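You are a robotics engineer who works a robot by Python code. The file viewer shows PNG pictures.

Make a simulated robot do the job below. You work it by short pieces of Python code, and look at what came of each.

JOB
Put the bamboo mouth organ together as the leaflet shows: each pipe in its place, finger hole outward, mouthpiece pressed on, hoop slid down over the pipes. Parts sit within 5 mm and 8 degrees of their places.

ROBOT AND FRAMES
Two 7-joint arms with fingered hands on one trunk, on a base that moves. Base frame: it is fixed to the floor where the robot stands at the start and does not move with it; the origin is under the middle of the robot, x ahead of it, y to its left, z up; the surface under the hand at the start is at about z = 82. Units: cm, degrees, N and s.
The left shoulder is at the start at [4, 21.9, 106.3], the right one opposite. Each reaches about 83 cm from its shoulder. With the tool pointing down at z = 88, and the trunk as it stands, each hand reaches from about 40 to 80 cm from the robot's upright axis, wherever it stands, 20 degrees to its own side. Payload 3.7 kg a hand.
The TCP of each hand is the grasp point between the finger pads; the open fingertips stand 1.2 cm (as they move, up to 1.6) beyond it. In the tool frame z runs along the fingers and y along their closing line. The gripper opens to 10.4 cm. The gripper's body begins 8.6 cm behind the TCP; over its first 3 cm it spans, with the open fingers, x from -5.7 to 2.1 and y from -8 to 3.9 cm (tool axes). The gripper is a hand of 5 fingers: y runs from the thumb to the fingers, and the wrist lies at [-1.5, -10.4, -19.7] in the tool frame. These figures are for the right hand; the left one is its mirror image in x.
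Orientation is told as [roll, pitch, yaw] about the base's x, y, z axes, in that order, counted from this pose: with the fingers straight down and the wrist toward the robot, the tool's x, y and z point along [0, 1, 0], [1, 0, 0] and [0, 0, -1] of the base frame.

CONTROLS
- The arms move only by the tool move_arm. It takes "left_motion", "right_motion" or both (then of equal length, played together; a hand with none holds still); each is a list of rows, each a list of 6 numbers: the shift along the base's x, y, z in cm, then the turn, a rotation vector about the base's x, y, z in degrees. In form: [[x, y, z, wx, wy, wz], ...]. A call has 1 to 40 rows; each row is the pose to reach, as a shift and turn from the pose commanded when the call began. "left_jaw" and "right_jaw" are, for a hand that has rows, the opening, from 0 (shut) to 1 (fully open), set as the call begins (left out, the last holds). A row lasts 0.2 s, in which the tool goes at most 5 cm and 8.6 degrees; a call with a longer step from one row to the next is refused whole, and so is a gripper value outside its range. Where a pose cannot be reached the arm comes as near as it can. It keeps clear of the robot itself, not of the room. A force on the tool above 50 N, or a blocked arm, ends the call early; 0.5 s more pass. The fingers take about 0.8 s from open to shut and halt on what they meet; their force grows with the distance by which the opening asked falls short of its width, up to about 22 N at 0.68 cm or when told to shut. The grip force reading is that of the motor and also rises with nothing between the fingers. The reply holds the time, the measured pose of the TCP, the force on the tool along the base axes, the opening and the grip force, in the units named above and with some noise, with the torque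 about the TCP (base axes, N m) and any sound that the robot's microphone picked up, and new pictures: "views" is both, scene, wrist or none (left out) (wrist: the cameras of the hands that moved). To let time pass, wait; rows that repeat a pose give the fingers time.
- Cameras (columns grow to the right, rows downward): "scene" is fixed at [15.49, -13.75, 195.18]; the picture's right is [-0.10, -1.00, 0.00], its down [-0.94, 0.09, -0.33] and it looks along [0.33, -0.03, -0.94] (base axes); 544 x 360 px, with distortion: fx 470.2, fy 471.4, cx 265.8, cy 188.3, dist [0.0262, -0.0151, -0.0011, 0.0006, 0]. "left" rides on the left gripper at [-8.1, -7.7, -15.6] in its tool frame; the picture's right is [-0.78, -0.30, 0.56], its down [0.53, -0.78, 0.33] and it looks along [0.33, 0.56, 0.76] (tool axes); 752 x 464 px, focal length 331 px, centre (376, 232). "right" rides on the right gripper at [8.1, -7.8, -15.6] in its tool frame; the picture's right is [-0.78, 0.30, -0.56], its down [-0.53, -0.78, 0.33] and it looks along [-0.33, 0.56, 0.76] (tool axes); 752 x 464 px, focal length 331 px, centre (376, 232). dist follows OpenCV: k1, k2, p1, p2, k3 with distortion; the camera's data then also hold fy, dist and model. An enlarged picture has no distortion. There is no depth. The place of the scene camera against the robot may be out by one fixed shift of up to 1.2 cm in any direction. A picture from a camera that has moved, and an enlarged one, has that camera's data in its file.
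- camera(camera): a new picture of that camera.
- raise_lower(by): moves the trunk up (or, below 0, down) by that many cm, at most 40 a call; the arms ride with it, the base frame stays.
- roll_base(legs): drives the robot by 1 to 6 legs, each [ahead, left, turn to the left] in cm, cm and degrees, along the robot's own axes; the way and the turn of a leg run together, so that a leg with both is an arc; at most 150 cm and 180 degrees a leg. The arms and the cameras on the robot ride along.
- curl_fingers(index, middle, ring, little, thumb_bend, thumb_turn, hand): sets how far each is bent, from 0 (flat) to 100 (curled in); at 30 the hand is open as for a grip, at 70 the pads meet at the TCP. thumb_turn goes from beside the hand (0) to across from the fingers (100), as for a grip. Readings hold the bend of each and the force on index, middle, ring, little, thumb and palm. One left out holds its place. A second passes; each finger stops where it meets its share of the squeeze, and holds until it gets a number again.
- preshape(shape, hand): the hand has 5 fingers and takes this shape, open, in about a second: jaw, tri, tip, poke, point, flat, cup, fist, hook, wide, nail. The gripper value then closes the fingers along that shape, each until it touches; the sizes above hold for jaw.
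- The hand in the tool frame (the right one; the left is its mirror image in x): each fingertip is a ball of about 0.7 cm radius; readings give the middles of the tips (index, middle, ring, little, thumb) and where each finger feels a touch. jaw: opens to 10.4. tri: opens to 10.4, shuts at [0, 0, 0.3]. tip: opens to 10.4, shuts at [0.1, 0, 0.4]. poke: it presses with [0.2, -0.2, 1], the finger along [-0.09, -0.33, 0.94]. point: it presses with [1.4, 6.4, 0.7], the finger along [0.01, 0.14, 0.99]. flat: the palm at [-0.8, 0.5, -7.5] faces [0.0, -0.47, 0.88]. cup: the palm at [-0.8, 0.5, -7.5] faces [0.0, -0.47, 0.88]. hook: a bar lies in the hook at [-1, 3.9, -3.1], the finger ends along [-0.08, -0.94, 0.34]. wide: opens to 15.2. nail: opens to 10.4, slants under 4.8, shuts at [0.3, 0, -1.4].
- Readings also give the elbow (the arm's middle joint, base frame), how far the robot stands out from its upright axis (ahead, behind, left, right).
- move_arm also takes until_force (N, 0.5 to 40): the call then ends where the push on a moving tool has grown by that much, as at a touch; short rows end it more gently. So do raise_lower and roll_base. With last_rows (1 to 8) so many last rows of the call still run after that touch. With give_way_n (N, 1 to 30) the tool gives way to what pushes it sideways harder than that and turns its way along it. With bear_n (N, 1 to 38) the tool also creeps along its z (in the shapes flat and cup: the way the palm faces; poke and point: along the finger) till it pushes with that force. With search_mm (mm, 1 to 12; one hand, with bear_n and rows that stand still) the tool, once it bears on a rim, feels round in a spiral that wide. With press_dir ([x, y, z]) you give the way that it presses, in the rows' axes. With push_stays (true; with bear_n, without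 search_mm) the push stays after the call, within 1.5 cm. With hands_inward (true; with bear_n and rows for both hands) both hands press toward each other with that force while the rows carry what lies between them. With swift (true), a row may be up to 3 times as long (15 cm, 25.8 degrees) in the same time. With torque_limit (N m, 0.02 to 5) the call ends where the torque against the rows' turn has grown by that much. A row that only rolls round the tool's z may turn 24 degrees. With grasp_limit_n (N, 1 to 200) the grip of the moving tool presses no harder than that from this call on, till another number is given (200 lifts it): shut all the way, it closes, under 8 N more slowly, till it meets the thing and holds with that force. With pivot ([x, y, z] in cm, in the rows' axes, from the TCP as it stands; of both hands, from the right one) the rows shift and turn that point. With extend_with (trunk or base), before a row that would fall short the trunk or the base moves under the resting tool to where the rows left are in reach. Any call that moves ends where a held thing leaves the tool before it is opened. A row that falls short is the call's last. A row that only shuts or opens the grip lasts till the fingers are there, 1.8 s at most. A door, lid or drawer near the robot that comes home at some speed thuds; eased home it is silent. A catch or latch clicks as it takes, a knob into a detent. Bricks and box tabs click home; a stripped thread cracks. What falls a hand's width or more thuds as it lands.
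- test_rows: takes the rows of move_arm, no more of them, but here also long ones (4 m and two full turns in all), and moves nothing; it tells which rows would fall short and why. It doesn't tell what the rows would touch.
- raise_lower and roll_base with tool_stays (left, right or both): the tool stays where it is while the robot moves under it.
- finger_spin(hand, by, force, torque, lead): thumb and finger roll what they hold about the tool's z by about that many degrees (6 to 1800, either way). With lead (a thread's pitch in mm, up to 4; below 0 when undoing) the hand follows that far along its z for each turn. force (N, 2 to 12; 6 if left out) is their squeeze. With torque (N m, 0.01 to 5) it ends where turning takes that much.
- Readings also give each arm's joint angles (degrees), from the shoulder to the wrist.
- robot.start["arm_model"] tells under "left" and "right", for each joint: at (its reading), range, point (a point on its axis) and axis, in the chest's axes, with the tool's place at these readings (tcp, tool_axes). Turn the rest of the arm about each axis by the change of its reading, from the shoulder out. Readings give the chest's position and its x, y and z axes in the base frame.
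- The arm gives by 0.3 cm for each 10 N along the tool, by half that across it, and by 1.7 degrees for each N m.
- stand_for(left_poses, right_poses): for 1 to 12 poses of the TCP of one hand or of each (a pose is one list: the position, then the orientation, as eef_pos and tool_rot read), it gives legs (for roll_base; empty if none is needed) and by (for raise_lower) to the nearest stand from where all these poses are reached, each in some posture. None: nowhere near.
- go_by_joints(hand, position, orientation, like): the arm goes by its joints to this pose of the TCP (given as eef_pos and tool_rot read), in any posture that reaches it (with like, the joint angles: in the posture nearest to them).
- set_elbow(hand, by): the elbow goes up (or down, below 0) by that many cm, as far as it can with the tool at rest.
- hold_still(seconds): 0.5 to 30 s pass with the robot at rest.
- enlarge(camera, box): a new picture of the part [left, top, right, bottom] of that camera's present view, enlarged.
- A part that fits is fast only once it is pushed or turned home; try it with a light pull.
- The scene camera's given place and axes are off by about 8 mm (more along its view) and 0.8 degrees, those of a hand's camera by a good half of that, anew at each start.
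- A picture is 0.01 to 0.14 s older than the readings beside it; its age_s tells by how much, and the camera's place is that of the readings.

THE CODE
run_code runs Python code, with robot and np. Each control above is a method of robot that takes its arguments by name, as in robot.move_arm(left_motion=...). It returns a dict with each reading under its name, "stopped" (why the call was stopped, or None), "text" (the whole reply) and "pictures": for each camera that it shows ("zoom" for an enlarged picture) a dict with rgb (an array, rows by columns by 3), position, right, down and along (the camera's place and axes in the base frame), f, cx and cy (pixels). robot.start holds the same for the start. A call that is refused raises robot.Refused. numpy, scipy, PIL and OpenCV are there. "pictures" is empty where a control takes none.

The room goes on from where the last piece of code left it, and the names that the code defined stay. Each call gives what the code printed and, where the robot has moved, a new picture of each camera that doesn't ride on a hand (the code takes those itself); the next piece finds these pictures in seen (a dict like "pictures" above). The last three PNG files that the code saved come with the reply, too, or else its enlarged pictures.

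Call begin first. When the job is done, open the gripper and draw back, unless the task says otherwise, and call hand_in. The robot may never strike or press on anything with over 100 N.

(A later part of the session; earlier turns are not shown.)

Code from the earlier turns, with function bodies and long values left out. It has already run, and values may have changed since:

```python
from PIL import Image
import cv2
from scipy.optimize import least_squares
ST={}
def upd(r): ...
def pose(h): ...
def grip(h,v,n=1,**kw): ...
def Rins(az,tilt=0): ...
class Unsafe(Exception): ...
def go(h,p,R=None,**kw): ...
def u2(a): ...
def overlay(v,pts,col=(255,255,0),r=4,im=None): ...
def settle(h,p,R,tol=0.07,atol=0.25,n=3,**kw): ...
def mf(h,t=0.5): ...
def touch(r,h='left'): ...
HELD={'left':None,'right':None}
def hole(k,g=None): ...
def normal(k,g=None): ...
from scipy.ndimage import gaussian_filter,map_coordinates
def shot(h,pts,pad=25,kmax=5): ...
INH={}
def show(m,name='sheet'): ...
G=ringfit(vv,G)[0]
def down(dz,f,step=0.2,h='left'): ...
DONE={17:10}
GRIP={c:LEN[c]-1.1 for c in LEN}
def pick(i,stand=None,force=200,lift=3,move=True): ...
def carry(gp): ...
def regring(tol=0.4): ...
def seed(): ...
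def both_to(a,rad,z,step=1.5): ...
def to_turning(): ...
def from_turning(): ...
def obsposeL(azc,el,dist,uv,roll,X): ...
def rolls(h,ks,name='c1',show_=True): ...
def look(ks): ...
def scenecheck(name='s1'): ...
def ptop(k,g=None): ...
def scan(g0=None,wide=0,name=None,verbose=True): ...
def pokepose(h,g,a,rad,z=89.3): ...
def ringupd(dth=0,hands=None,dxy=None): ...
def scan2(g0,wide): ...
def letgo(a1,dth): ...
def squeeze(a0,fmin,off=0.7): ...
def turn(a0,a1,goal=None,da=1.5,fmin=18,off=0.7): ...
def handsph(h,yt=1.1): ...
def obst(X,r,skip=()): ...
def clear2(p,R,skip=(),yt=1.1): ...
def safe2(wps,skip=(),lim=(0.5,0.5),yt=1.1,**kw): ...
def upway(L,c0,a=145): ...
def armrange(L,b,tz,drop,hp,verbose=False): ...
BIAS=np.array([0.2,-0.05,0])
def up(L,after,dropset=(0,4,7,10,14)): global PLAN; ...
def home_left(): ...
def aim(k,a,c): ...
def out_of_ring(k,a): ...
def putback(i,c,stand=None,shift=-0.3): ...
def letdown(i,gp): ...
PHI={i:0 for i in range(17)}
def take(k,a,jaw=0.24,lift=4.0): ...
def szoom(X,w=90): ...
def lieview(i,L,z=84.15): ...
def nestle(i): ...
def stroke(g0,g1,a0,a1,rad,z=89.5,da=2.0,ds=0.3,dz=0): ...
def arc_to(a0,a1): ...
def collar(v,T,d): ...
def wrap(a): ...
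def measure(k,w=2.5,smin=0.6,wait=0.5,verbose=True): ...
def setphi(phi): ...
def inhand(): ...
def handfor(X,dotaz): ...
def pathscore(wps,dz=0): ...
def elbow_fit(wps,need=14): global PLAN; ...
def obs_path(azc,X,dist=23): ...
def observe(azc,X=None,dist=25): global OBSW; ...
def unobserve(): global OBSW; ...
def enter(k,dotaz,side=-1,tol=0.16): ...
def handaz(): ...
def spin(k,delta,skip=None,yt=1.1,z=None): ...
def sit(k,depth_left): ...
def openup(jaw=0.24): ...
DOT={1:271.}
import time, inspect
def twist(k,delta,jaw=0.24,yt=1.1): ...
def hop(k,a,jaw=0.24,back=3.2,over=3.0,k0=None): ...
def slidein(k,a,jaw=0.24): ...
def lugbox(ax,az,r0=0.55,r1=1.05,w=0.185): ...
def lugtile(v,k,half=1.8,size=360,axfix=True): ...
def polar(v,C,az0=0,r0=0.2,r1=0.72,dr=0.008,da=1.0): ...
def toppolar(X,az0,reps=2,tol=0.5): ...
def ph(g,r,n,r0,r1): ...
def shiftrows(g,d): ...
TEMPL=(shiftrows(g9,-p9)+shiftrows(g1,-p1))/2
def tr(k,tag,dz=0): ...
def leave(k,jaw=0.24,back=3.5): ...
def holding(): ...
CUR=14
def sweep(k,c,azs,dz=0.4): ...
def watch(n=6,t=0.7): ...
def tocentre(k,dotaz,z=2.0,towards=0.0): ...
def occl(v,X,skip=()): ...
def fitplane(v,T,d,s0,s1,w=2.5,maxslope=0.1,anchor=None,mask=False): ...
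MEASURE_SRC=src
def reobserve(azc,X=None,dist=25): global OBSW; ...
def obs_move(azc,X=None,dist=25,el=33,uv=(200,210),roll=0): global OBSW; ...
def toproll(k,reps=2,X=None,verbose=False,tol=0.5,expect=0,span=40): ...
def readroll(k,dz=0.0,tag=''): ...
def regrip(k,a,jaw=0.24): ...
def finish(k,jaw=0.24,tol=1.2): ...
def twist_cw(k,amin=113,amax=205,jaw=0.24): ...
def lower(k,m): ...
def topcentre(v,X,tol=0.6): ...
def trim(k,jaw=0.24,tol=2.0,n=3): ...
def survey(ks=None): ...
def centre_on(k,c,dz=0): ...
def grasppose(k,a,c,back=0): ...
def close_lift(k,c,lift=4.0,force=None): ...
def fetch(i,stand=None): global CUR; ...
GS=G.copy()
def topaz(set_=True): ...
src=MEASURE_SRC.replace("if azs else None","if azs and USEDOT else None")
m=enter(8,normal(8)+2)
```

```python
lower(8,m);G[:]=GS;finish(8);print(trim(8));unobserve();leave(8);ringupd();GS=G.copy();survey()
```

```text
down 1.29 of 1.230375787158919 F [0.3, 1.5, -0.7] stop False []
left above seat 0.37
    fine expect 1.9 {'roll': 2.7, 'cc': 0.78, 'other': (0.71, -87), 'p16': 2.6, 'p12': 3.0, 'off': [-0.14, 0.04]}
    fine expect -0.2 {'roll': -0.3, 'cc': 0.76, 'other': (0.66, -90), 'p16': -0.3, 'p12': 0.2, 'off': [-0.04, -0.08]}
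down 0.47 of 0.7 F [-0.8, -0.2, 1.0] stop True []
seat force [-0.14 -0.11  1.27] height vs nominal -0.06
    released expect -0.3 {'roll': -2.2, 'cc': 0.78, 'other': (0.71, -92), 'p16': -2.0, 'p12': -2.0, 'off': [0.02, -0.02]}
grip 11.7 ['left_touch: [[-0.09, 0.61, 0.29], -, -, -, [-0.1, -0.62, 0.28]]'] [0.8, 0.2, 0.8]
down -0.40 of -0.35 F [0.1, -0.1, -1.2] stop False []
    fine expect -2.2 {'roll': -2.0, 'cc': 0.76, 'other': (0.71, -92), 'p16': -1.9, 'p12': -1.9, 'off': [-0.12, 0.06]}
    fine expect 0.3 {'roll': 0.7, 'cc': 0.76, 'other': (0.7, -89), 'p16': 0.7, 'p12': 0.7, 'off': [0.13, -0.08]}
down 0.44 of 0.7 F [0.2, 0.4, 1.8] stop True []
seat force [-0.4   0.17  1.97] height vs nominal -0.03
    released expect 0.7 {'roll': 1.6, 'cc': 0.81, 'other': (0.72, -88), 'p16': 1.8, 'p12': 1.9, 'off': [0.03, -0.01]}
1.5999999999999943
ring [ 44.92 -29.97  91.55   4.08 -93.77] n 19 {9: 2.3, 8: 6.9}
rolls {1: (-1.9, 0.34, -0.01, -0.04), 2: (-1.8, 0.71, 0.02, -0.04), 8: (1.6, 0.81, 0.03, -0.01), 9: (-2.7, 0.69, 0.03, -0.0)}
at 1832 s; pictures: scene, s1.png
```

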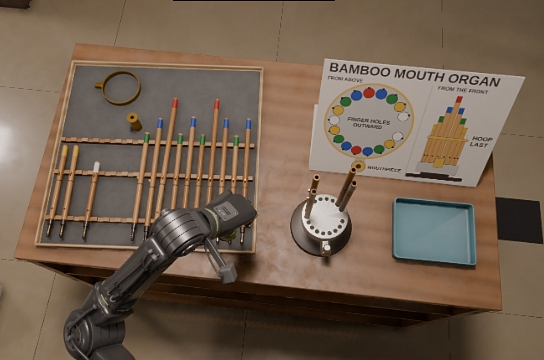

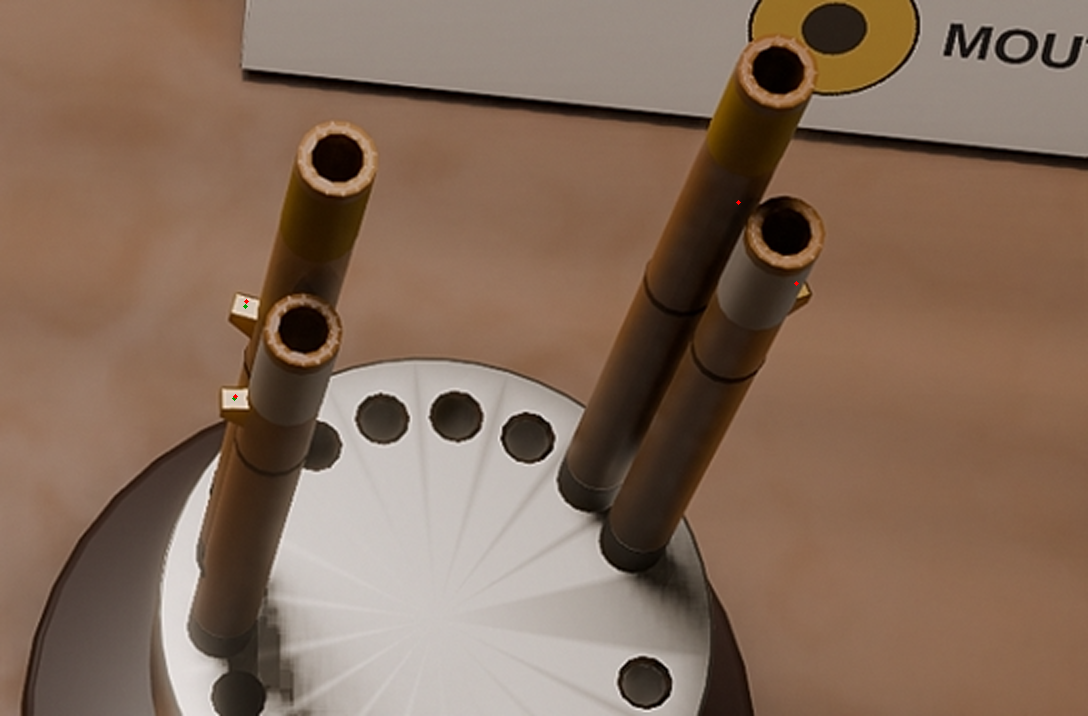

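```python
fetch(6)
up(HELD['left'],sweep(3,'G',[145],4)+sweep(3,'G',[145,113,160,205]));holding();watch(4);seed()
observe(178);regring();seed()
tocentre(3,145);m=measure(3);show(m);topaz()
```

```text
base [6.59, 24.28, -60.2]
lateral 0.13 score 2.79 open 1.47
down 0.99 of 1.109999999999991 F [0.6, -0.8, -0.6] stop False []
depth 0.52 ['left_touch: [-, -, -, -, [0.03, -2.36, 0.3]]'] [0.2, 0.1, 0.1, 0.0, 0.5, 0.1]
grip 0.37 0.68 22.4 ['left_touch: [[-0.11, 0.67, 0.35], -, -, -, [-0.02, -0.57, 0.38]]']
lifted 0.68 [21.4, 0.1, 0.1, 0.0, 21.5, 0.1] ['left_touch: [[-0.12, 0.59, 0.4], -, -, -, [0.0, -0.62, 0.22]]'] (-1.02, 2.94)
base [-14.88, -15.42, -24.1]
thumb-index x [0.01, 0.01] width 2.06
drops [(22, 0), (8, 4), (3, 7), (3, 10), (3, 14)]
thumb-index x [0.01, 0.01, 0.01, 0.01] width 2.06
seed -0.54 2.84
obs (25, 0, (200, 210), array([ 7.9 , 12.4 , 24.42]))
ring [ 44.77 -30.01  91.55   4.08 -93.61] n 10 err 0.41
seed -0.64 2.85
ok  rad -4.12 tan -0.03 z 2.14 tilt [-0.2  0.1] dot 144.8(dr) sc 3.0 2.8 res 0.5 collar 4.51 dots (148.7, 7.11) None
top az 147.9 (thought 144.8) cc 0.69 best overall 3 off [-0.03 -0.1 ]
at 1873 s; pictures: scene, pick.png, sheet.png
```

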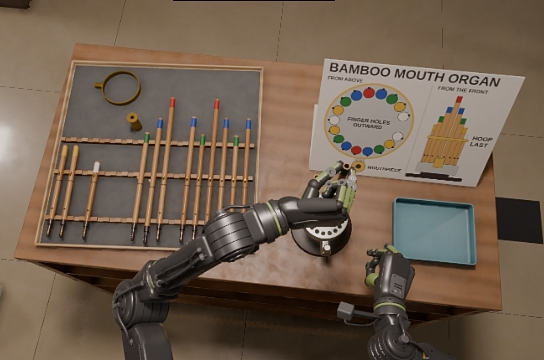

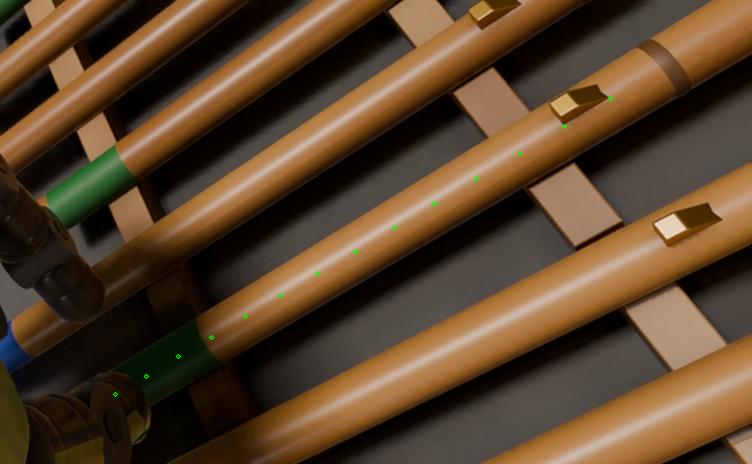

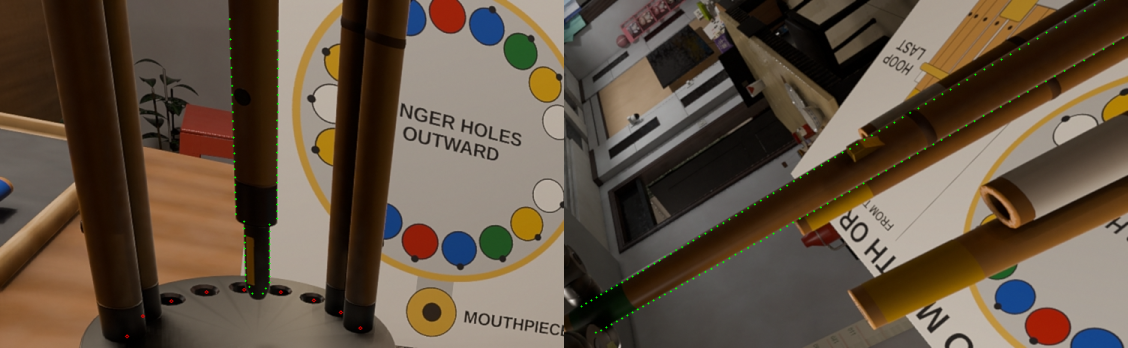

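```python
m=enter(3,148)
```

```text
ok  rad -4.15 tan -0.02 z 2.13 tilt [-0.2  0.1] dot 148.0(dr) sc 3.0 2.8 res 0.5 collar 4.26 dots (148.3, 6.86) None
ok  rad -1.68 tan -0.02 z 0.94 tilt [0.5 0. ] dot 148.1(dr) sc 3.0 2.8 res 0.7 collar 4.26 dots (148.9, 6.85) None
ok  rad -0.12 tan -0.04 z 0.47 tilt [ 0.1 -0.3] dot 148.1(dr) sc 2.5 2.4 res 0.7 collar 4.39 dots (148.5, 6.96) None
down 1.64 of 1.6708867984110014 F [0.3, -0.1, -0.2] stop False []
ok  rad 0.32 tan 0.23 z -1.21 tilt [-0.8 -0.1] dot 148.1(dr) sc 2.5 2.2 res 0.2 collar 4.23 dots (147.1, 6.83) None
at 1880 s; pictures: scene, sheet.png
```

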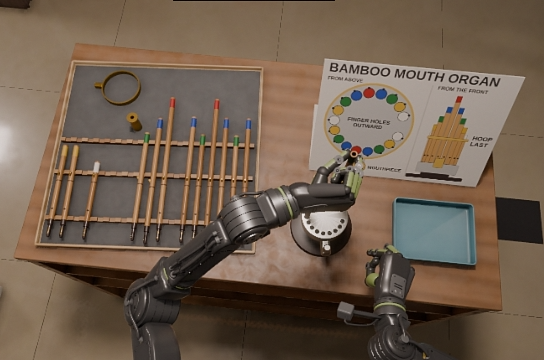

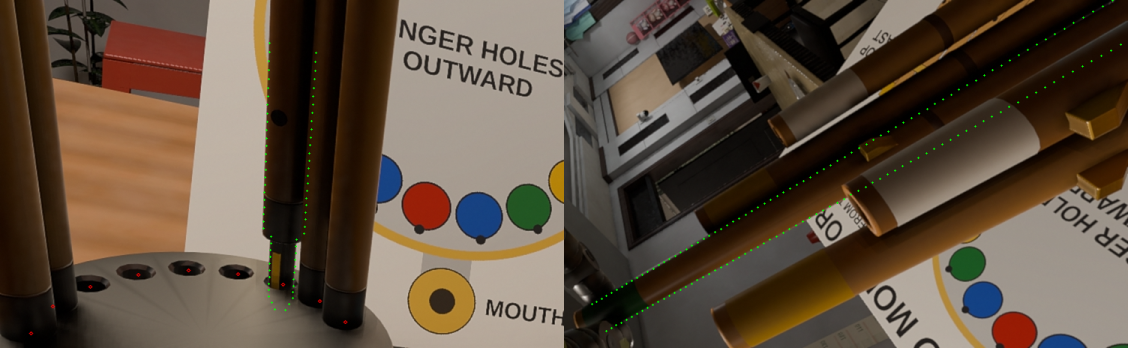

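```python
lower(3,m);unobserve();G[:]=GS;readroll(3,0.4,'entered')
print([round(float(clear2(*w,(3,),1.95)[0]),2) for w in sweep(3,'G',range(110,215,10),0)])
twist_cw(3,amin=115);print(trim(3))
```

```text
down 1.27 of 1.3208904245576596 F [1.0, 0.4, 0.4] stop False []
left above seat 0.21
    entered expect -178.1 {'roll': 157.9, 'cc': 0.1, 'other': (0.1, 70), 'p16': 158.6, 'p12': 148.2, 'off': [-0.46, -0.14]}
[1.87, 1.8, 1.63, 1.75, 1.78, 2.09, 2.65, 2.88, 2.95, 3.04, 3.15]
down 0.47 of 0.7 F [-0.6, -1.1, 1.5] stop True []
seat force [0.52 0.17 1.46] height vs nominal -0.24
    open expect 152.3 {'roll': 153.4, 'cc': 0.63, 'other': (0.61, 63), 'p16': 153.6, 'p12': 153.3, 'off': [-0.01, -0.03]}
grip 11.8 ['left_touch: [[-0.19, 0.59, 0.53], -, -, -, [-0.04, -0.57, 0.38]]'] [0.4, -0.6, 0.1]
down -0.32 of -0.35 F [-0.4, -0.5, 0.1] stop False []
    regripped expect 153.4 {'roll': 163.4, 'cc': 0.69, 'other': (0.67, 73), 'p16': 163.2, 'p12': 163.4, 'off': [0.07, 0.06]}
Traceback (most recent call last):
  File "code154", line 3, in <module>
    twist_cw(3,amin=115);print(trim(3))
    ~~~~~~~~^^^^^^^^^^^^
  File "code139", line 26, in twist_cw
    if av>8: DOT[k]+=spin(k,-av);holding();rem+=av
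                                 ~~~~~~~^^
  File "code133", line 3, in holding
    if min(f[0],f[4])<8 or not 1.55<w<2.9: raise Unsafe('grip lost? %s %s %s'%(f,ST['left_opening'],w))
                                           ^^^^^^^^^^^^^^^^^^^^^^^^^^^^^^^^^^^^^^^^^^^^^^^^^^^^^^^^^^^^
Unsafe: grip lost? [2.3, 0.0, 0.1, 0.0, 0.1, 0.0] 0.0 1.25
at 1921 s; pictures: scene, 3103_zoom.png, 3124_zoom.png, 3125_zoom.png
```

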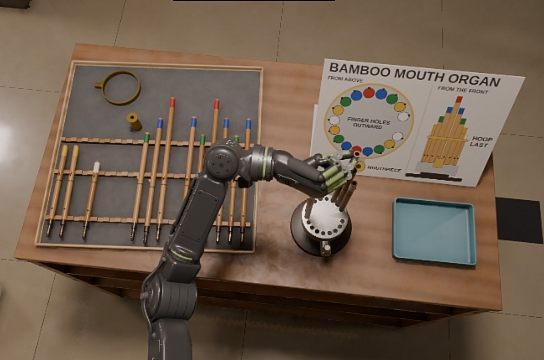

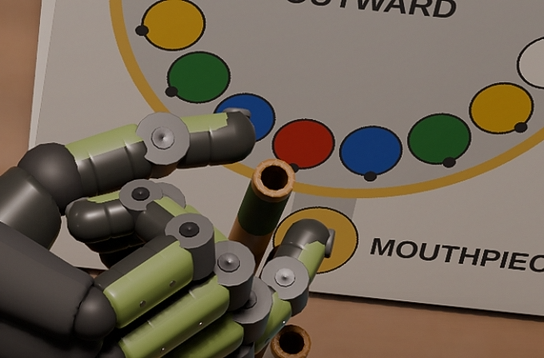

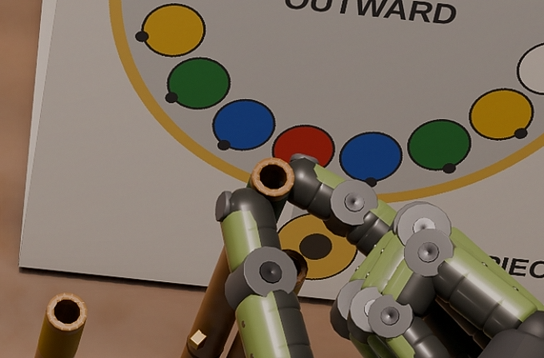

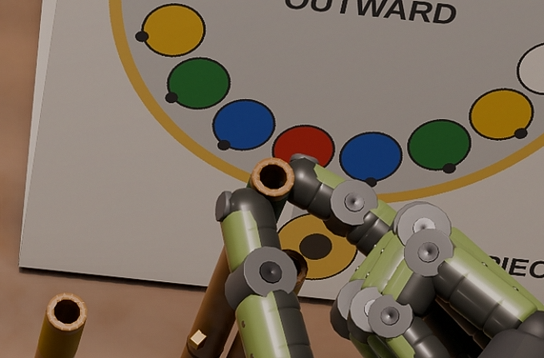

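```python
HELD['left']=None;r=upd(robot.hold_still(seconds=0.5));print(touch(r),ST['left_mean force'],handaz(),pose('left')[0])
C=topcentre(szoom(ptop(3)),ptop(3),1.8);print('top off',C-ptop(3))
z=szoom(np.r_[G[:2],106],130);Image.fromarray(cv2.resize(overlay(z,np.vstack([hole(np.arange(1,18))]+[ptop(k) for k in DONE]),(255,0,0),2),None,fx=2,fy=2,interpolation=cv2.INTER_CUBIC)).save('c1.png')
```

```text
[] [-1.17, 1.44, 0.57] 114.90000000000003 [ 48.25 -31.93 116.76]
top off [ 0.3  -1.08  0.  ]
at 1922 s; pictures: scene, c1.png
```

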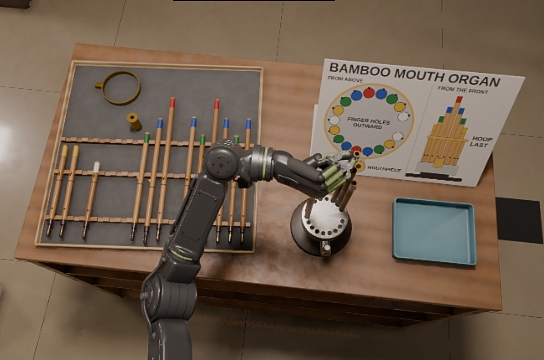

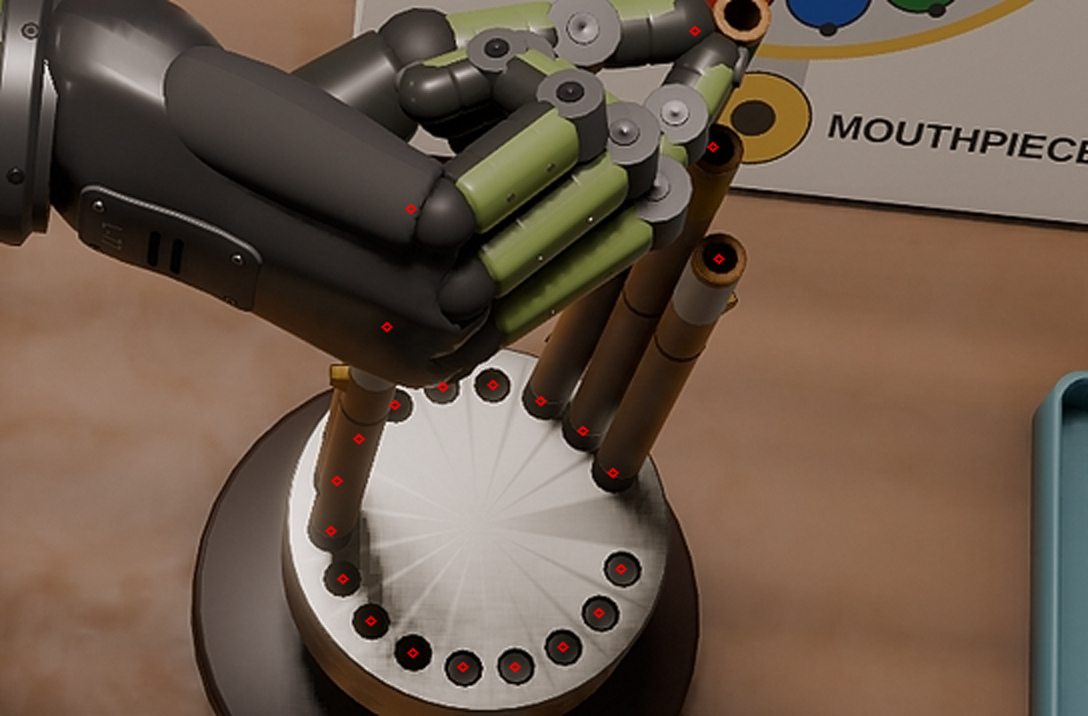

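```python
p,R=pose('left');go('left',p-1.8*R[:,2],R,step=0.3);print(mf('left'));grip('left',0.24)
o=toproll(3,verbose=True,span=180);survey([1,2,8,9])
z=szoom(np.r_[G[:2],106],130);Image.fromarray(cv2.resize(overlay(z,np.vstack([hole(np.arange(1,18))]+[ptop(k) for k in DONE]),(255,0,0),2),None,fx=2,fy=2,interpolation=cv2.INTER_CUBIC)).save('c1.png')
v=shot('left',[hole(3)+[0,0,10],ptop(3)]);Image.fromarray(np.clip(np.asarray(v['rgb'])*1.5,0,255).astype(np.uint8)).save('c2.png')
```

```text
STOPPED stopped in row 4 (left hand): the held thing left the tool; the commanded pose is now the measured one
[ 0.15 -0.13  0.39]
top 3 {'roll': 75.3, 'cc': 0.69, 'other': (0.65, -14), 'p16': 75.6, 'p12': 75.6, 'off': [-0.01, -0.04]}
rolls {1: (11.3, 0.23, -0.07, -0.08), 2: None, 8: None, 9: None}
at 1925 s; pictures: scene, c1.png, c2.png
```

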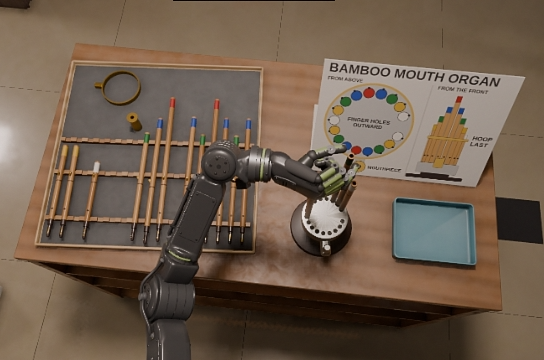

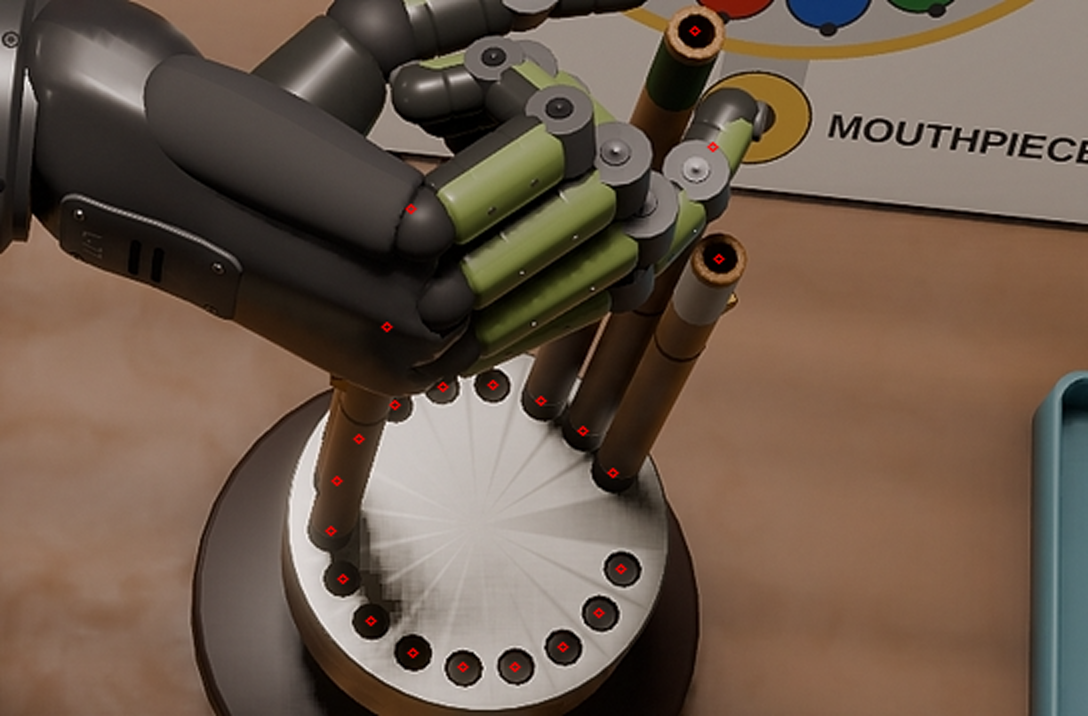

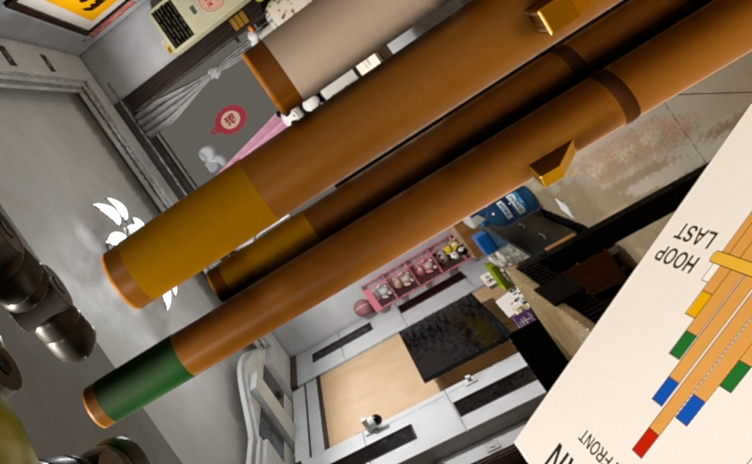

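```python
BIAS=np.array([0.25,0.05,0]);DZ0=[0.0]
def grasppose(k,a,c,back=0):
    return hole(k)+BIAS+[0,0,GRIP[c]-2.93]+(0.40+back)*u2(a),Rins(a-180)
def touchz(n=3):
    Z=[]
    for _ in range(n):
        upd(robot.hold_still(seconds=0.5));t=ST['left_touch'] if 'left_touch' in ST else None
        r=robot.hold_still(seconds=0.5) if t is None else None
        Z.append(t)
    return Z
r=upd(robot.hold_still(seconds=0.5));print([k for k in r.keys()])
```

```text
['stopped', 'text', 't', 'left_eef_pos', 'left_tool_rot', 'left_contact_force', 'left_mean force', 'left_torque', 'left_opening', 'left_grasp_force', 'left_shape', 'left_bend', 'left_finger forces', 'left_fingertips', 'left_joint angles', 'left_elbow', 'right_eef_pos', 'right_tool_rot', 'right_contact_force', 'right_mean force', 'right_torque', 'right_opening', 'right_grasp_force', 'right_shape', 'right_bend', 'right_finger forces', 'right_fingertips', 'right_joint angles', 'right_elbow', 'trunk travel left (down, up)', 'robot x, y, heading', 'stands out', 'chest position', 'chest axes', 'pictures']
at 1926 s; pictures: scene
```

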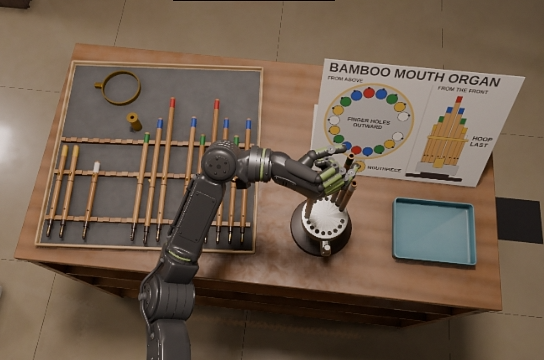

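```python
import re
def tz(n=2):
    Z=[]
    for _ in range(n):
        r=upd(robot.hold_still(seconds=0.5));t=touch(r);v=[[float(x) for x in s.split(',')] for s in re.findall(r'\[([-\d., ]+)\]',t[0])] if t else []
        if len(v)>=2: Z.append((v[0][2]+v[-1][2])/2)
    return float(np.mean(Z)) if Z else None
def centre_on(k,c,dz=0,back=0):
    a=handaz();p,R=grasppose(k,a,c,back);p=p+[0,0,dz]
    if np.linalg.norm(p-pose('left')[0])>0.8: go('left',p,R,step=0.6)
    e=settle('left',p,R,tol=0.07,atol=0.6,n=4)
    if abs(e[0]@R[:,2])>0.09: e=settle('left',p,R,tol=0.06,atol=0.6,n=3)
    if abs(e[0]@R[:,2])>0.16: raise Unsafe('not centred %s'%e[0])
    return e[0]@R[:,2]
GLOG=[]
def close_lift(k,c,lift=4.0,jaw=0.2):
    back=0
    for it in range(4):
        e=centre_on(k,c,back=back);grip('left',0.0,grasp_limit_n=5,n=1);z1=tz(2);t=np.array(ST['left_fingertips']);z2=None
        if z1 is None or t[0,1]-t[4,1]<1.6: raise Unsafe('soft grip missed')
        if 0.19<z1<0.45:
            grip('left',0.0,grasp_limit_n=200,n=3);z2=tz(2);holding()
        GLOG.append((k,round(handaz()),round(back+e,2),round(z1,2),z2 and round(z2,2)));print('grip',GLOG[-1],ST['left_mean force'])
        if z2 is not None and 0.2<z2<0.44: break
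        back-=np.clip(((z2 if z2 is not None else z1)-0.33)*0.9,-0.2,0.2);grip('left',0.0,grasp_limit_n=4,n=4);grip('left',jaw)
    else: raise Unsafe('no centred grip')
    r=down(-lift,5,0.3)
    if r['stopped']: raise Unsafe('stuck in the socket')
    HELD['left']=GRIP[c];INH.clear();i=DONE.pop(k);holding();return i
src=inspect.getsource(spin).replace('0.35','0.38');exec(src)
DOT[3]=normal(3)+75.3
p,R=grasppose(3,handaz(),'G');go('left',p,R,step=0.6);spin(3,200-handaz(),yt=1.95)
i=close_lift(3,'G',0.35);DONE[3]=i;readroll(3,0.35,'regripped');twist_cw(3,amin=115);print(trim(3))
```

```text
grip (3, 200, np.float64(-0.05), 0.36, 0.3) [-0.17, -0.45, 0.94]
down -0.25 of -0.35 F [-0.2, 0.0, 0.1] stop False []
    regripped expect 75.3 {'roll': 77.4, 'cc': 0.66, 'other': (0.63, -13), 'p16': 77.2, 'p12': 77.7, 'off': [-0.16, -0.21]}
    fine expect 0.3 {'roll': -0.2, 'cc': 0.69, 'other': (0.64, 90), 'p16': -0.4, 'p12': 0.1, 'off': [-0.18, 0.27]}
down 0.18 of 0.7 F [-0.4, 0.1, 1.0] stop True []
seat force [-0.12  0.05  1.23] height vs nominal 0.12
    released expect -0.2 {'roll': -3.5, 'cc': 0.66, 'other': (0.61, 86), 'p16': -3.8, 'p12': -3.5, 'off': [-0.02, -0.02]}
grip (3, 123, np.float64(-0.03), 0.48, None) [-0.51, -0.19, 0.28]
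grip (3, 123, np.float64(-0.21), 0.33, 0.27) [0.11, 0.03, -0.3]
down -0.27 of -0.35 F [-0.3, -0.2, -0.3] stop False []
    fine expect -3.5 {'roll': -0.9, 'cc': 0.64, 'other': (0.6, 89), 'p16': -1.0, 'p12': -0.7, 'off': [0.0, 0.14]}
    fine expect 0.1 {'roll': -0.2, 'cc': 0.67, 'other': (0.6, -90), 'p16': -0.1, 'p12': 0.2, 'off': [-0.04, 0.21]}
down 0.41 of 0.7 F [0.0, -0.9, 1.6] stop True []
seat force [-0.08 -0.01  1.61] height vs nominal -0.11
    released expect -0.2 {'roll': 0.4, 'cc': 0.65, 'other': (0.62, 90), 'p16': 0.1, 'p12': 0.5, 'off': [-0.01, 0.01]}
0.39999999999997726
at 1974 s; pictures: scene, 3225_zoom.png, 3230_zoom.png, 3231_zoom.png
```

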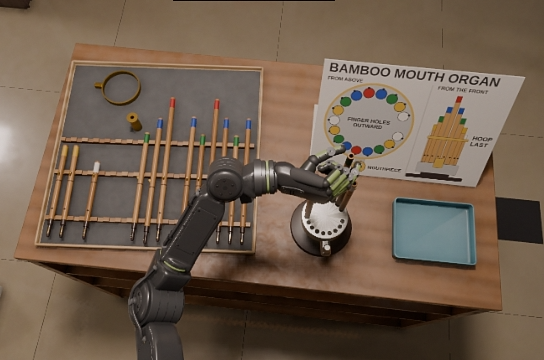

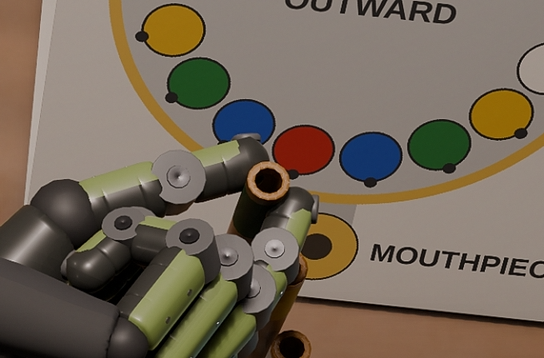

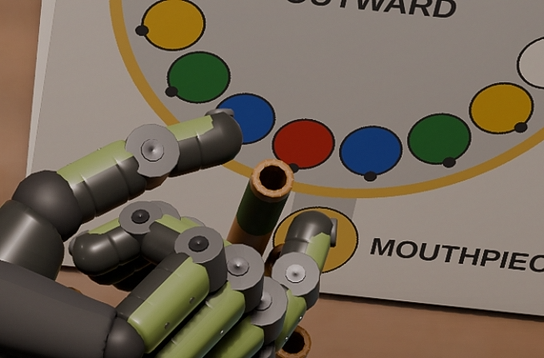

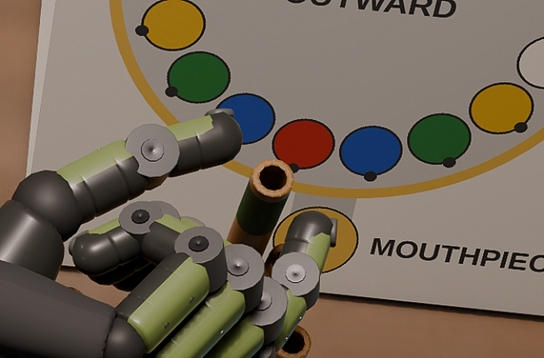

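```python
LASTOFF=[None]
def readroll(k,dz=0.0,tag=''):
    ex=wrap(DOT[k]-normal(k));dz=(pose('left')[0][2]-(88.62+HELD['left'])) if HELD['left'] else 0
    o=toproll(k,X=ptop(k)+[0,0,dz],expect=ex,tol=0.7);print('   ',tag,'expect',round(ex,1),o and (o['roll'],o['cc'],o['other'],o['off']));LASTOFF[0]=None
    if o and o['cc']>0.48 and abs(wrap(o['roll']-ex))<16: DOT[k]=(normal(k)+o['roll'])%360;LASTOFF[0]=np.r_[o['off'],0];return True
    return False
def rebias(k):
    """the held top should stand over its hole: learn the hand's offset from that"""
    if LASTOFF[0] is None: return 0
    p,R=pose('left');g=p+R@[0,0,0.38];b=(g-hole(k)-LASTOFF[0])*[1,1,0];b=BIAS+0.8*(b-BIAS)
    if np.linalg.norm(b-[0.2,0,0])<0.55: BIAS[:]=b
    return np.linalg.norm(LASTOFF[0])
def finish(k,jaw=0.24,tol=1.2,aim=0.7):
    for it in range(3):
        if not readroll(k,0.35,'fine'): print('NO TOP READING');break
        e=wrap(DOT[k]-normal(k)-aim);o=rebias(k)
        if abs(e)<tol and o<0.14: break
        DOT[k]+=spin(k,-e)
    sit(k,0.35);openup(jaw);readroll(k,0,'released')
leave(3);ringupd();GS=G.copy();survey()
fetch(9)
up(HELD['left'],sweep(7,'G',[145],4)+sweep(7,'G',[135,120,112,150]));holding();watch(3);seed()
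observe(200);regring();seed()
tocentre(7,50);m=measure(7);show(m);topaz()
```

```text
ring [ 44.92 -29.98  91.55   4.08 -93.81] n 15 {9: 0.5, 8: 7.0}
rolls {1: (11.0, 0.18, -0.1, -0.08), 2: (31.8, 0.05, 0.0, -0.1), 3: (0.3, 0.65, -0.0, -0.02), 8: (1.9, 0.81, 0.04, -0.01), 9: (-3.0, 0.67, 0.04, -0.01)}
base [5.95, 23.96, -59.9]
lateral -0.0 score 2.52 open 1.22
down 1.27 of 1.2499999999999916 F [-0.4, 0.2, 0.0] stop False []
depth 0.38 ['left_touch: [[-0.1, 2.47, 0.05], -, -, -, -]'] [0.7, 0.0, 0.0, 0.1, 0.0, 0.1]
grip 0.37 0.61 21.8 ['left_touch: [[-0.07, 0.61, 0.37], -, -, -, [-0.02, -0.58, 0.34]]']
lifted 0.6 [20.1, 0.1, 0.0, 0.0, 20.1, 0.0] ['left_touch: [[-0.09, 0.64, 0.38], -, -, -, [0.04, -0.6, 0.24]]'] (-1.54, 2.82)
base [-14.7, -14.45, -24.0]
thumb-index x [0.03, -0.01] width 2.12
drops [(17, 0), (16, 4), (4, 7), (2, 10), (2, 14)]
thumb-index x [-0.01, -0.01, -0.01] width 2.12
seed -0.56 2.73
obs (28, 0, (200, 210), array([ 7.9 , 11.95, 19.52]))
ring [ 45.02 -29.86  91.55   4.08 -93.72] n 11 err 0.32
seed -0.91 2.76
ok  rad -4.20 tan 0.04 z 2.24 tilt [-0.3  0.5] dot 49.7(dr) sc 2.9 2.8 res 0.6 collar 4.41 dots None None
top az 39.4 (thought 49.7) cc 0.67 best overall -10 off [-0.06  0.08]
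at 2024 s; pictures: scene, s1.png, pick.png, sheet.png
```

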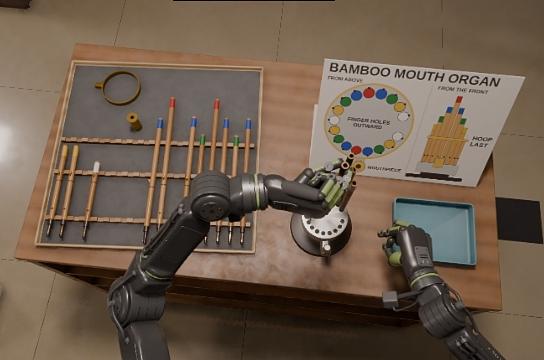

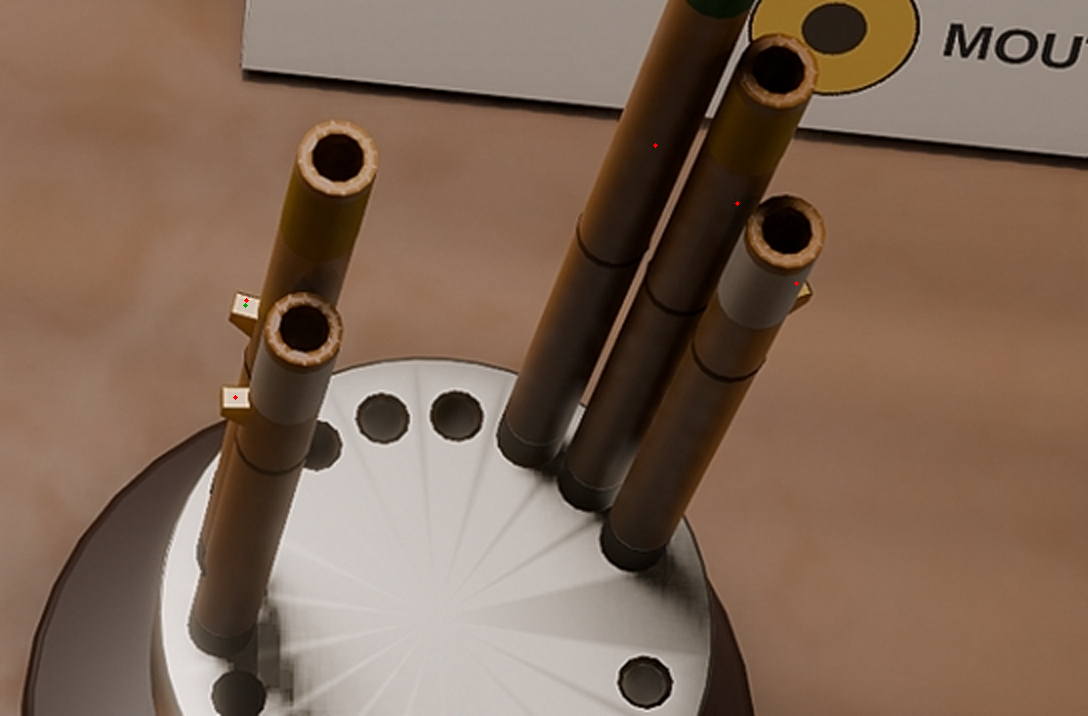

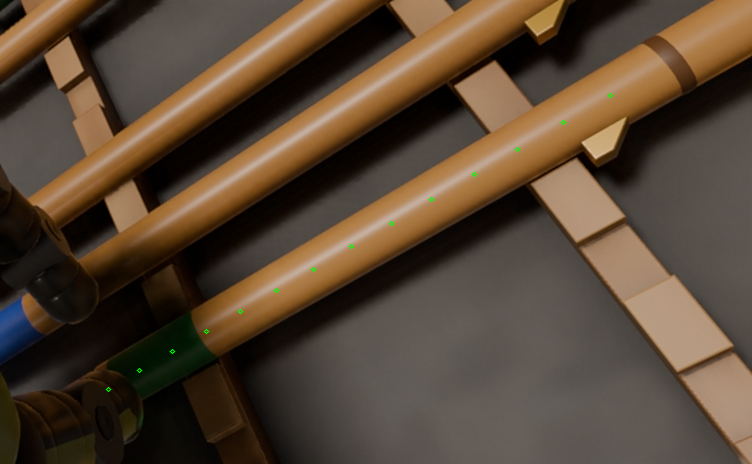

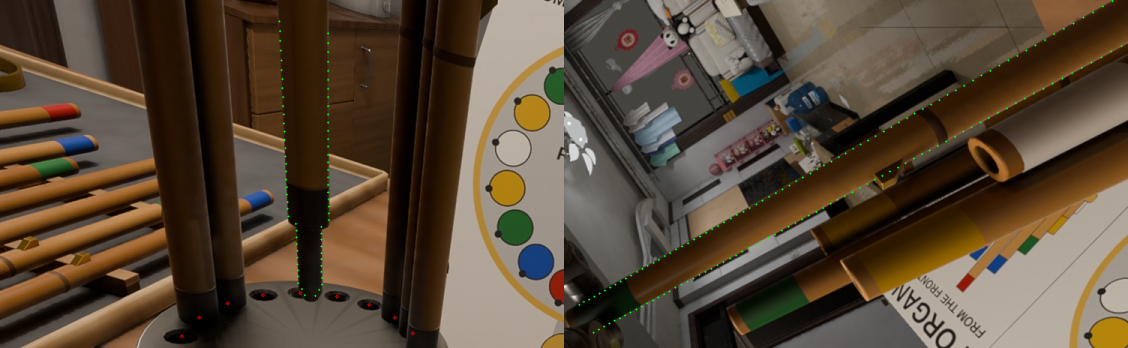

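```python
m=enter(7,normal(7))
lower(7,m);G[:]=GS;finish(7);print(trim(7),BIAS)
```

```text
ok  rad -4.21 tan 0.06 z 2.25 tilt [-0.3  0.6] dot 39.4(dr) sc 2.9 2.8 res 0.7 collar 4.26 dots None None
ok  rad -1.53 tan -0.11 z 0.96 tilt [-0.1 -0.1] dot 46.4(dr) sc 2.9 2.2 res 0.9 collar 4.34 dots None None
ok  rad -0.06 tan 0.04 z 0.55 tilt [-0.   0.2] dot 46.4(dr) sc 2.5 2.4 res 1.4 collar 4.18 dots None None
down 1.71 of 1.7483553888296057 F [-0.3, 0.5, -0.4] stop False []
ok  rad -0.13 tan 0.04 z -1.17 tilt [0.1 0.1] dot 46.4(dr) sc 2.4 2.4 res 0.8 collar 4.26 dots None None
down 1.51 of 1.3649575888883723 F [0.0, 0.6, -0.3] stop False []
left above seat 0.09
    fine expect 0.2 (0.0, 0.71, (0.67, -90), [-0.14, 0.05])
    fine expect 0.4 (0.6, 0.7, (0.65, -89), [0.23, 0.12])
    fine expect 0.7 (0.6, 0.67, (0.64, -89), [-0.05, -0.03])
down 0.08 of 0.7 F [-0.7, 0.8, 1.4] stop True []
seat force [-0.03  0.19  1.88] height vs nominal -0.17
    released expect 0.6 (0.7, 0.72, (0.7, -89), [0.02, -0.01])
0.6999999999999886 [0.29 0.04 0.  ]
at 2039 s; pictures: scene, sheet.png
```

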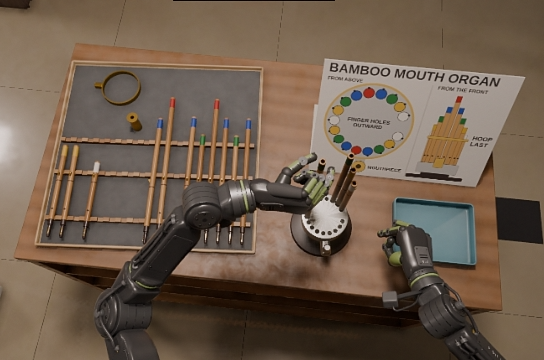

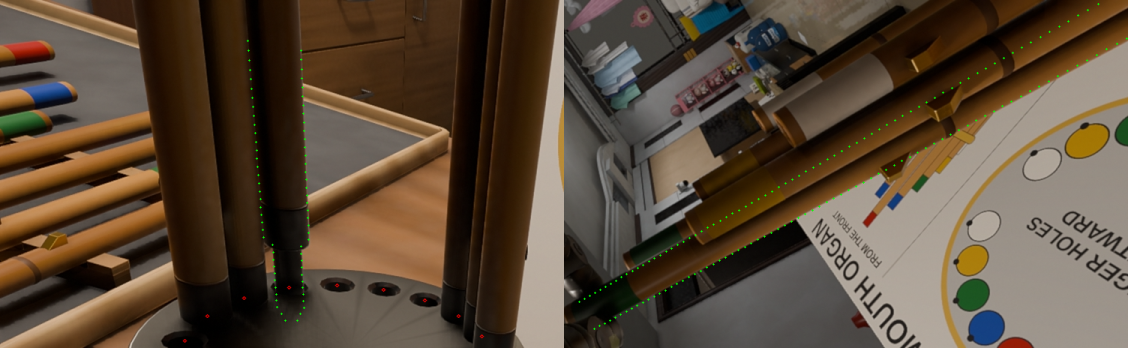

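```python
unobserve();leave(7);ringupd();GS=G.copy()
def toppolar(X,az0,reps=2,tol=0.5):
    acc=[];Cs=[];C0=None
    for rep in range(reps):
        z=szoom(X);C=topcentre(z,X,tol) if C0 is None else C0
        if C is None: continue
        for it in range(3):   # centre on the dark bore's edge
            P,r=polar(z,C,0,0.28,0.54,0.005,5);g=gaussian_filter(P[...,0],(2,0),order=(1,0));e=r[g.argmax(0)];w=np.clip(g.max(0)/np.percentile(g.max(0),70),0,1)**2;a=np.radians(np.arange(0,360,5))
            s=least_squares(lambda x:np.r_[w*(x[0]+x[1]*np.cos(a)+x[2]*np.sin(a)-e),2*(x[0]-0.413)],[0.41,0,0],loss='cauchy',f_scale=0.012);C=C+[s.x[1],s.x[2],0]
        C0=C;P,r=polar(z,C,az0,0.36,0.65);acc.append(P.mean(2));Cs.append(C)
    if not acc: return None
    A=np.mean(acc,0);g=np.log(A+10);g=g-gaussian_filter(g,(0,14),mode='wrap')
    b=gaussian_filter(A[(r>0.46)&(r<0.54)].mean(0),5,mode='wrap');w=np.clip((b/np.percentile(b,75)-0.45)/0.35,0,1);w=np.minimum(w,gaussian_filter(w,8,mode='wrap'))**2
    return np.clip(g,-0.45,0.45)*w,r,np.mean(Cs,0),s.x[0]
for k in sorted(DONE): toproll(k,reps=3,verbose=True)
```

```text
ring [ 44.92 -29.98  91.55   4.08 -93.83] n 16 {9: 0.6, 8: 7.1}
top 1 {'roll': -1.6, 'cc': 0.54, 'other': (0.55, -92), 'p16': -2.3, 'p12': -1.6, 'off': [0.04, -0.04]}
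top 2 {'roll': -1.9, 'cc': 0.62, 'other': (0.58, -92), 'p16': -2.4, 'p12': -1.7, 'off': [0.02, -0.04]}
top 3 {'roll': 0.0, 'cc': 0.68, 'other': (0.64, 90), 'p16': 0.1, 'p12': 0.0, 'off': [0.0, -0.02]}
top 7 {'roll': 0.5, 'cc': 0.74, 'other': (0.71, -90), 'p16': 0.7, 'p12': 0.5, 'off': [0.0, -0.01]}
top 8 {'roll': 1.8, 'cc': 0.81, 'other': (0.7, -88), 'p16': 2.1, 'p12': 2.1, 'off': [0.03, -0.01]}
top 9 {'roll': -2.9, 'cc': 0.76, 'other': (0.63, -93), 'p16': -2.9, 'p12': -2.8, 'off': [0.03, -0.01]}
at 2052 s; pictures: scene, s1.png
```

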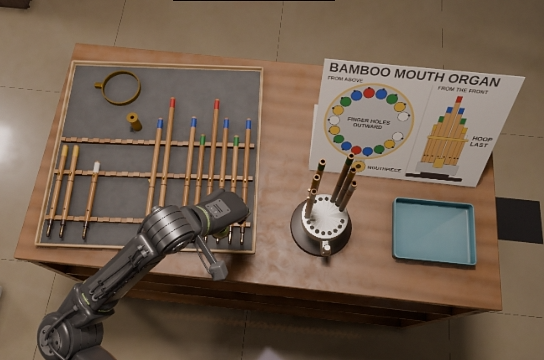

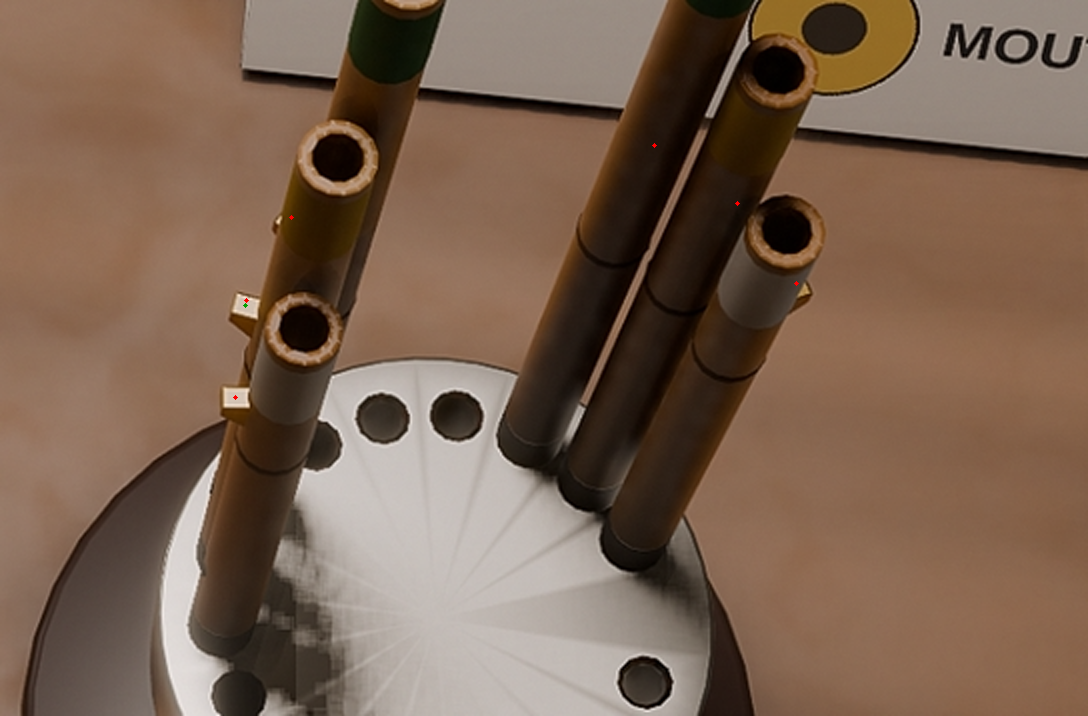

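```python
fetch(5)
up(HELD['left'],sweep(4,'B',[145],4)+sweep(4,'B',[145,113,160,205]));holding();watch(3);seed()
observe(180);regring();seed()
tocentre(4,148);m=measure(4);show(m);topaz()
```

```text
base [6.77, 23.57, -60.2]
lateral -0.04 score 2.77 open 1.27
down 1.20 of 1.2499999999999916 F [0.1, -0.8, -0.4] stop False []
depth 0.45 [] [0.0, 0.0, 0.1, 0.0, 0.0, 0.0]
grip 0.46 0.45 22.5 ['left_touch: [[-0.08, 0.64, 0.44], -, -, -, [-0.03, -0.56, 0.25]]']
lifted 0.43 [21.4, 0.0, 0.0, 0.1, 21.3, 0.0] ['left_touch: [[-0.11, 0.71, 0.4], -, -, -, [-0.04, -0.6, 0.29]]'] (-2.06, 2.84)
base [-15.1, -14.43, -24.4]
thumb-index x [-0.01, -0.01] width 2.11
drops [(23, 0), (12, 4), (3, 7), (3, 10), (3, 14)]
thumb-index x [-0.01, -0.01, -0.01] width 2.11
seed -0.24 2.82
obs (27, 0, (200, 210), array([ 7.9 , 12.5 , 24.13]))
ring [ 44.88 -29.94  91.55   4.08 -93.59] n 9 err 0.25
seed -1.12 2.88
ok  rad -4.08 tan -0.63 z 2.16 tilt [0.  1.1] dot 148.1(dr) sc 3.0 2.8 res 0.7 collar 4.46 dots (151.4, 7.05) None
top az 151.5 (thought 148.1) cc 0.67 best overall 3 off [0.06 0.08]
at 2094 s; pictures: scene, pick.png, sheet.png
```

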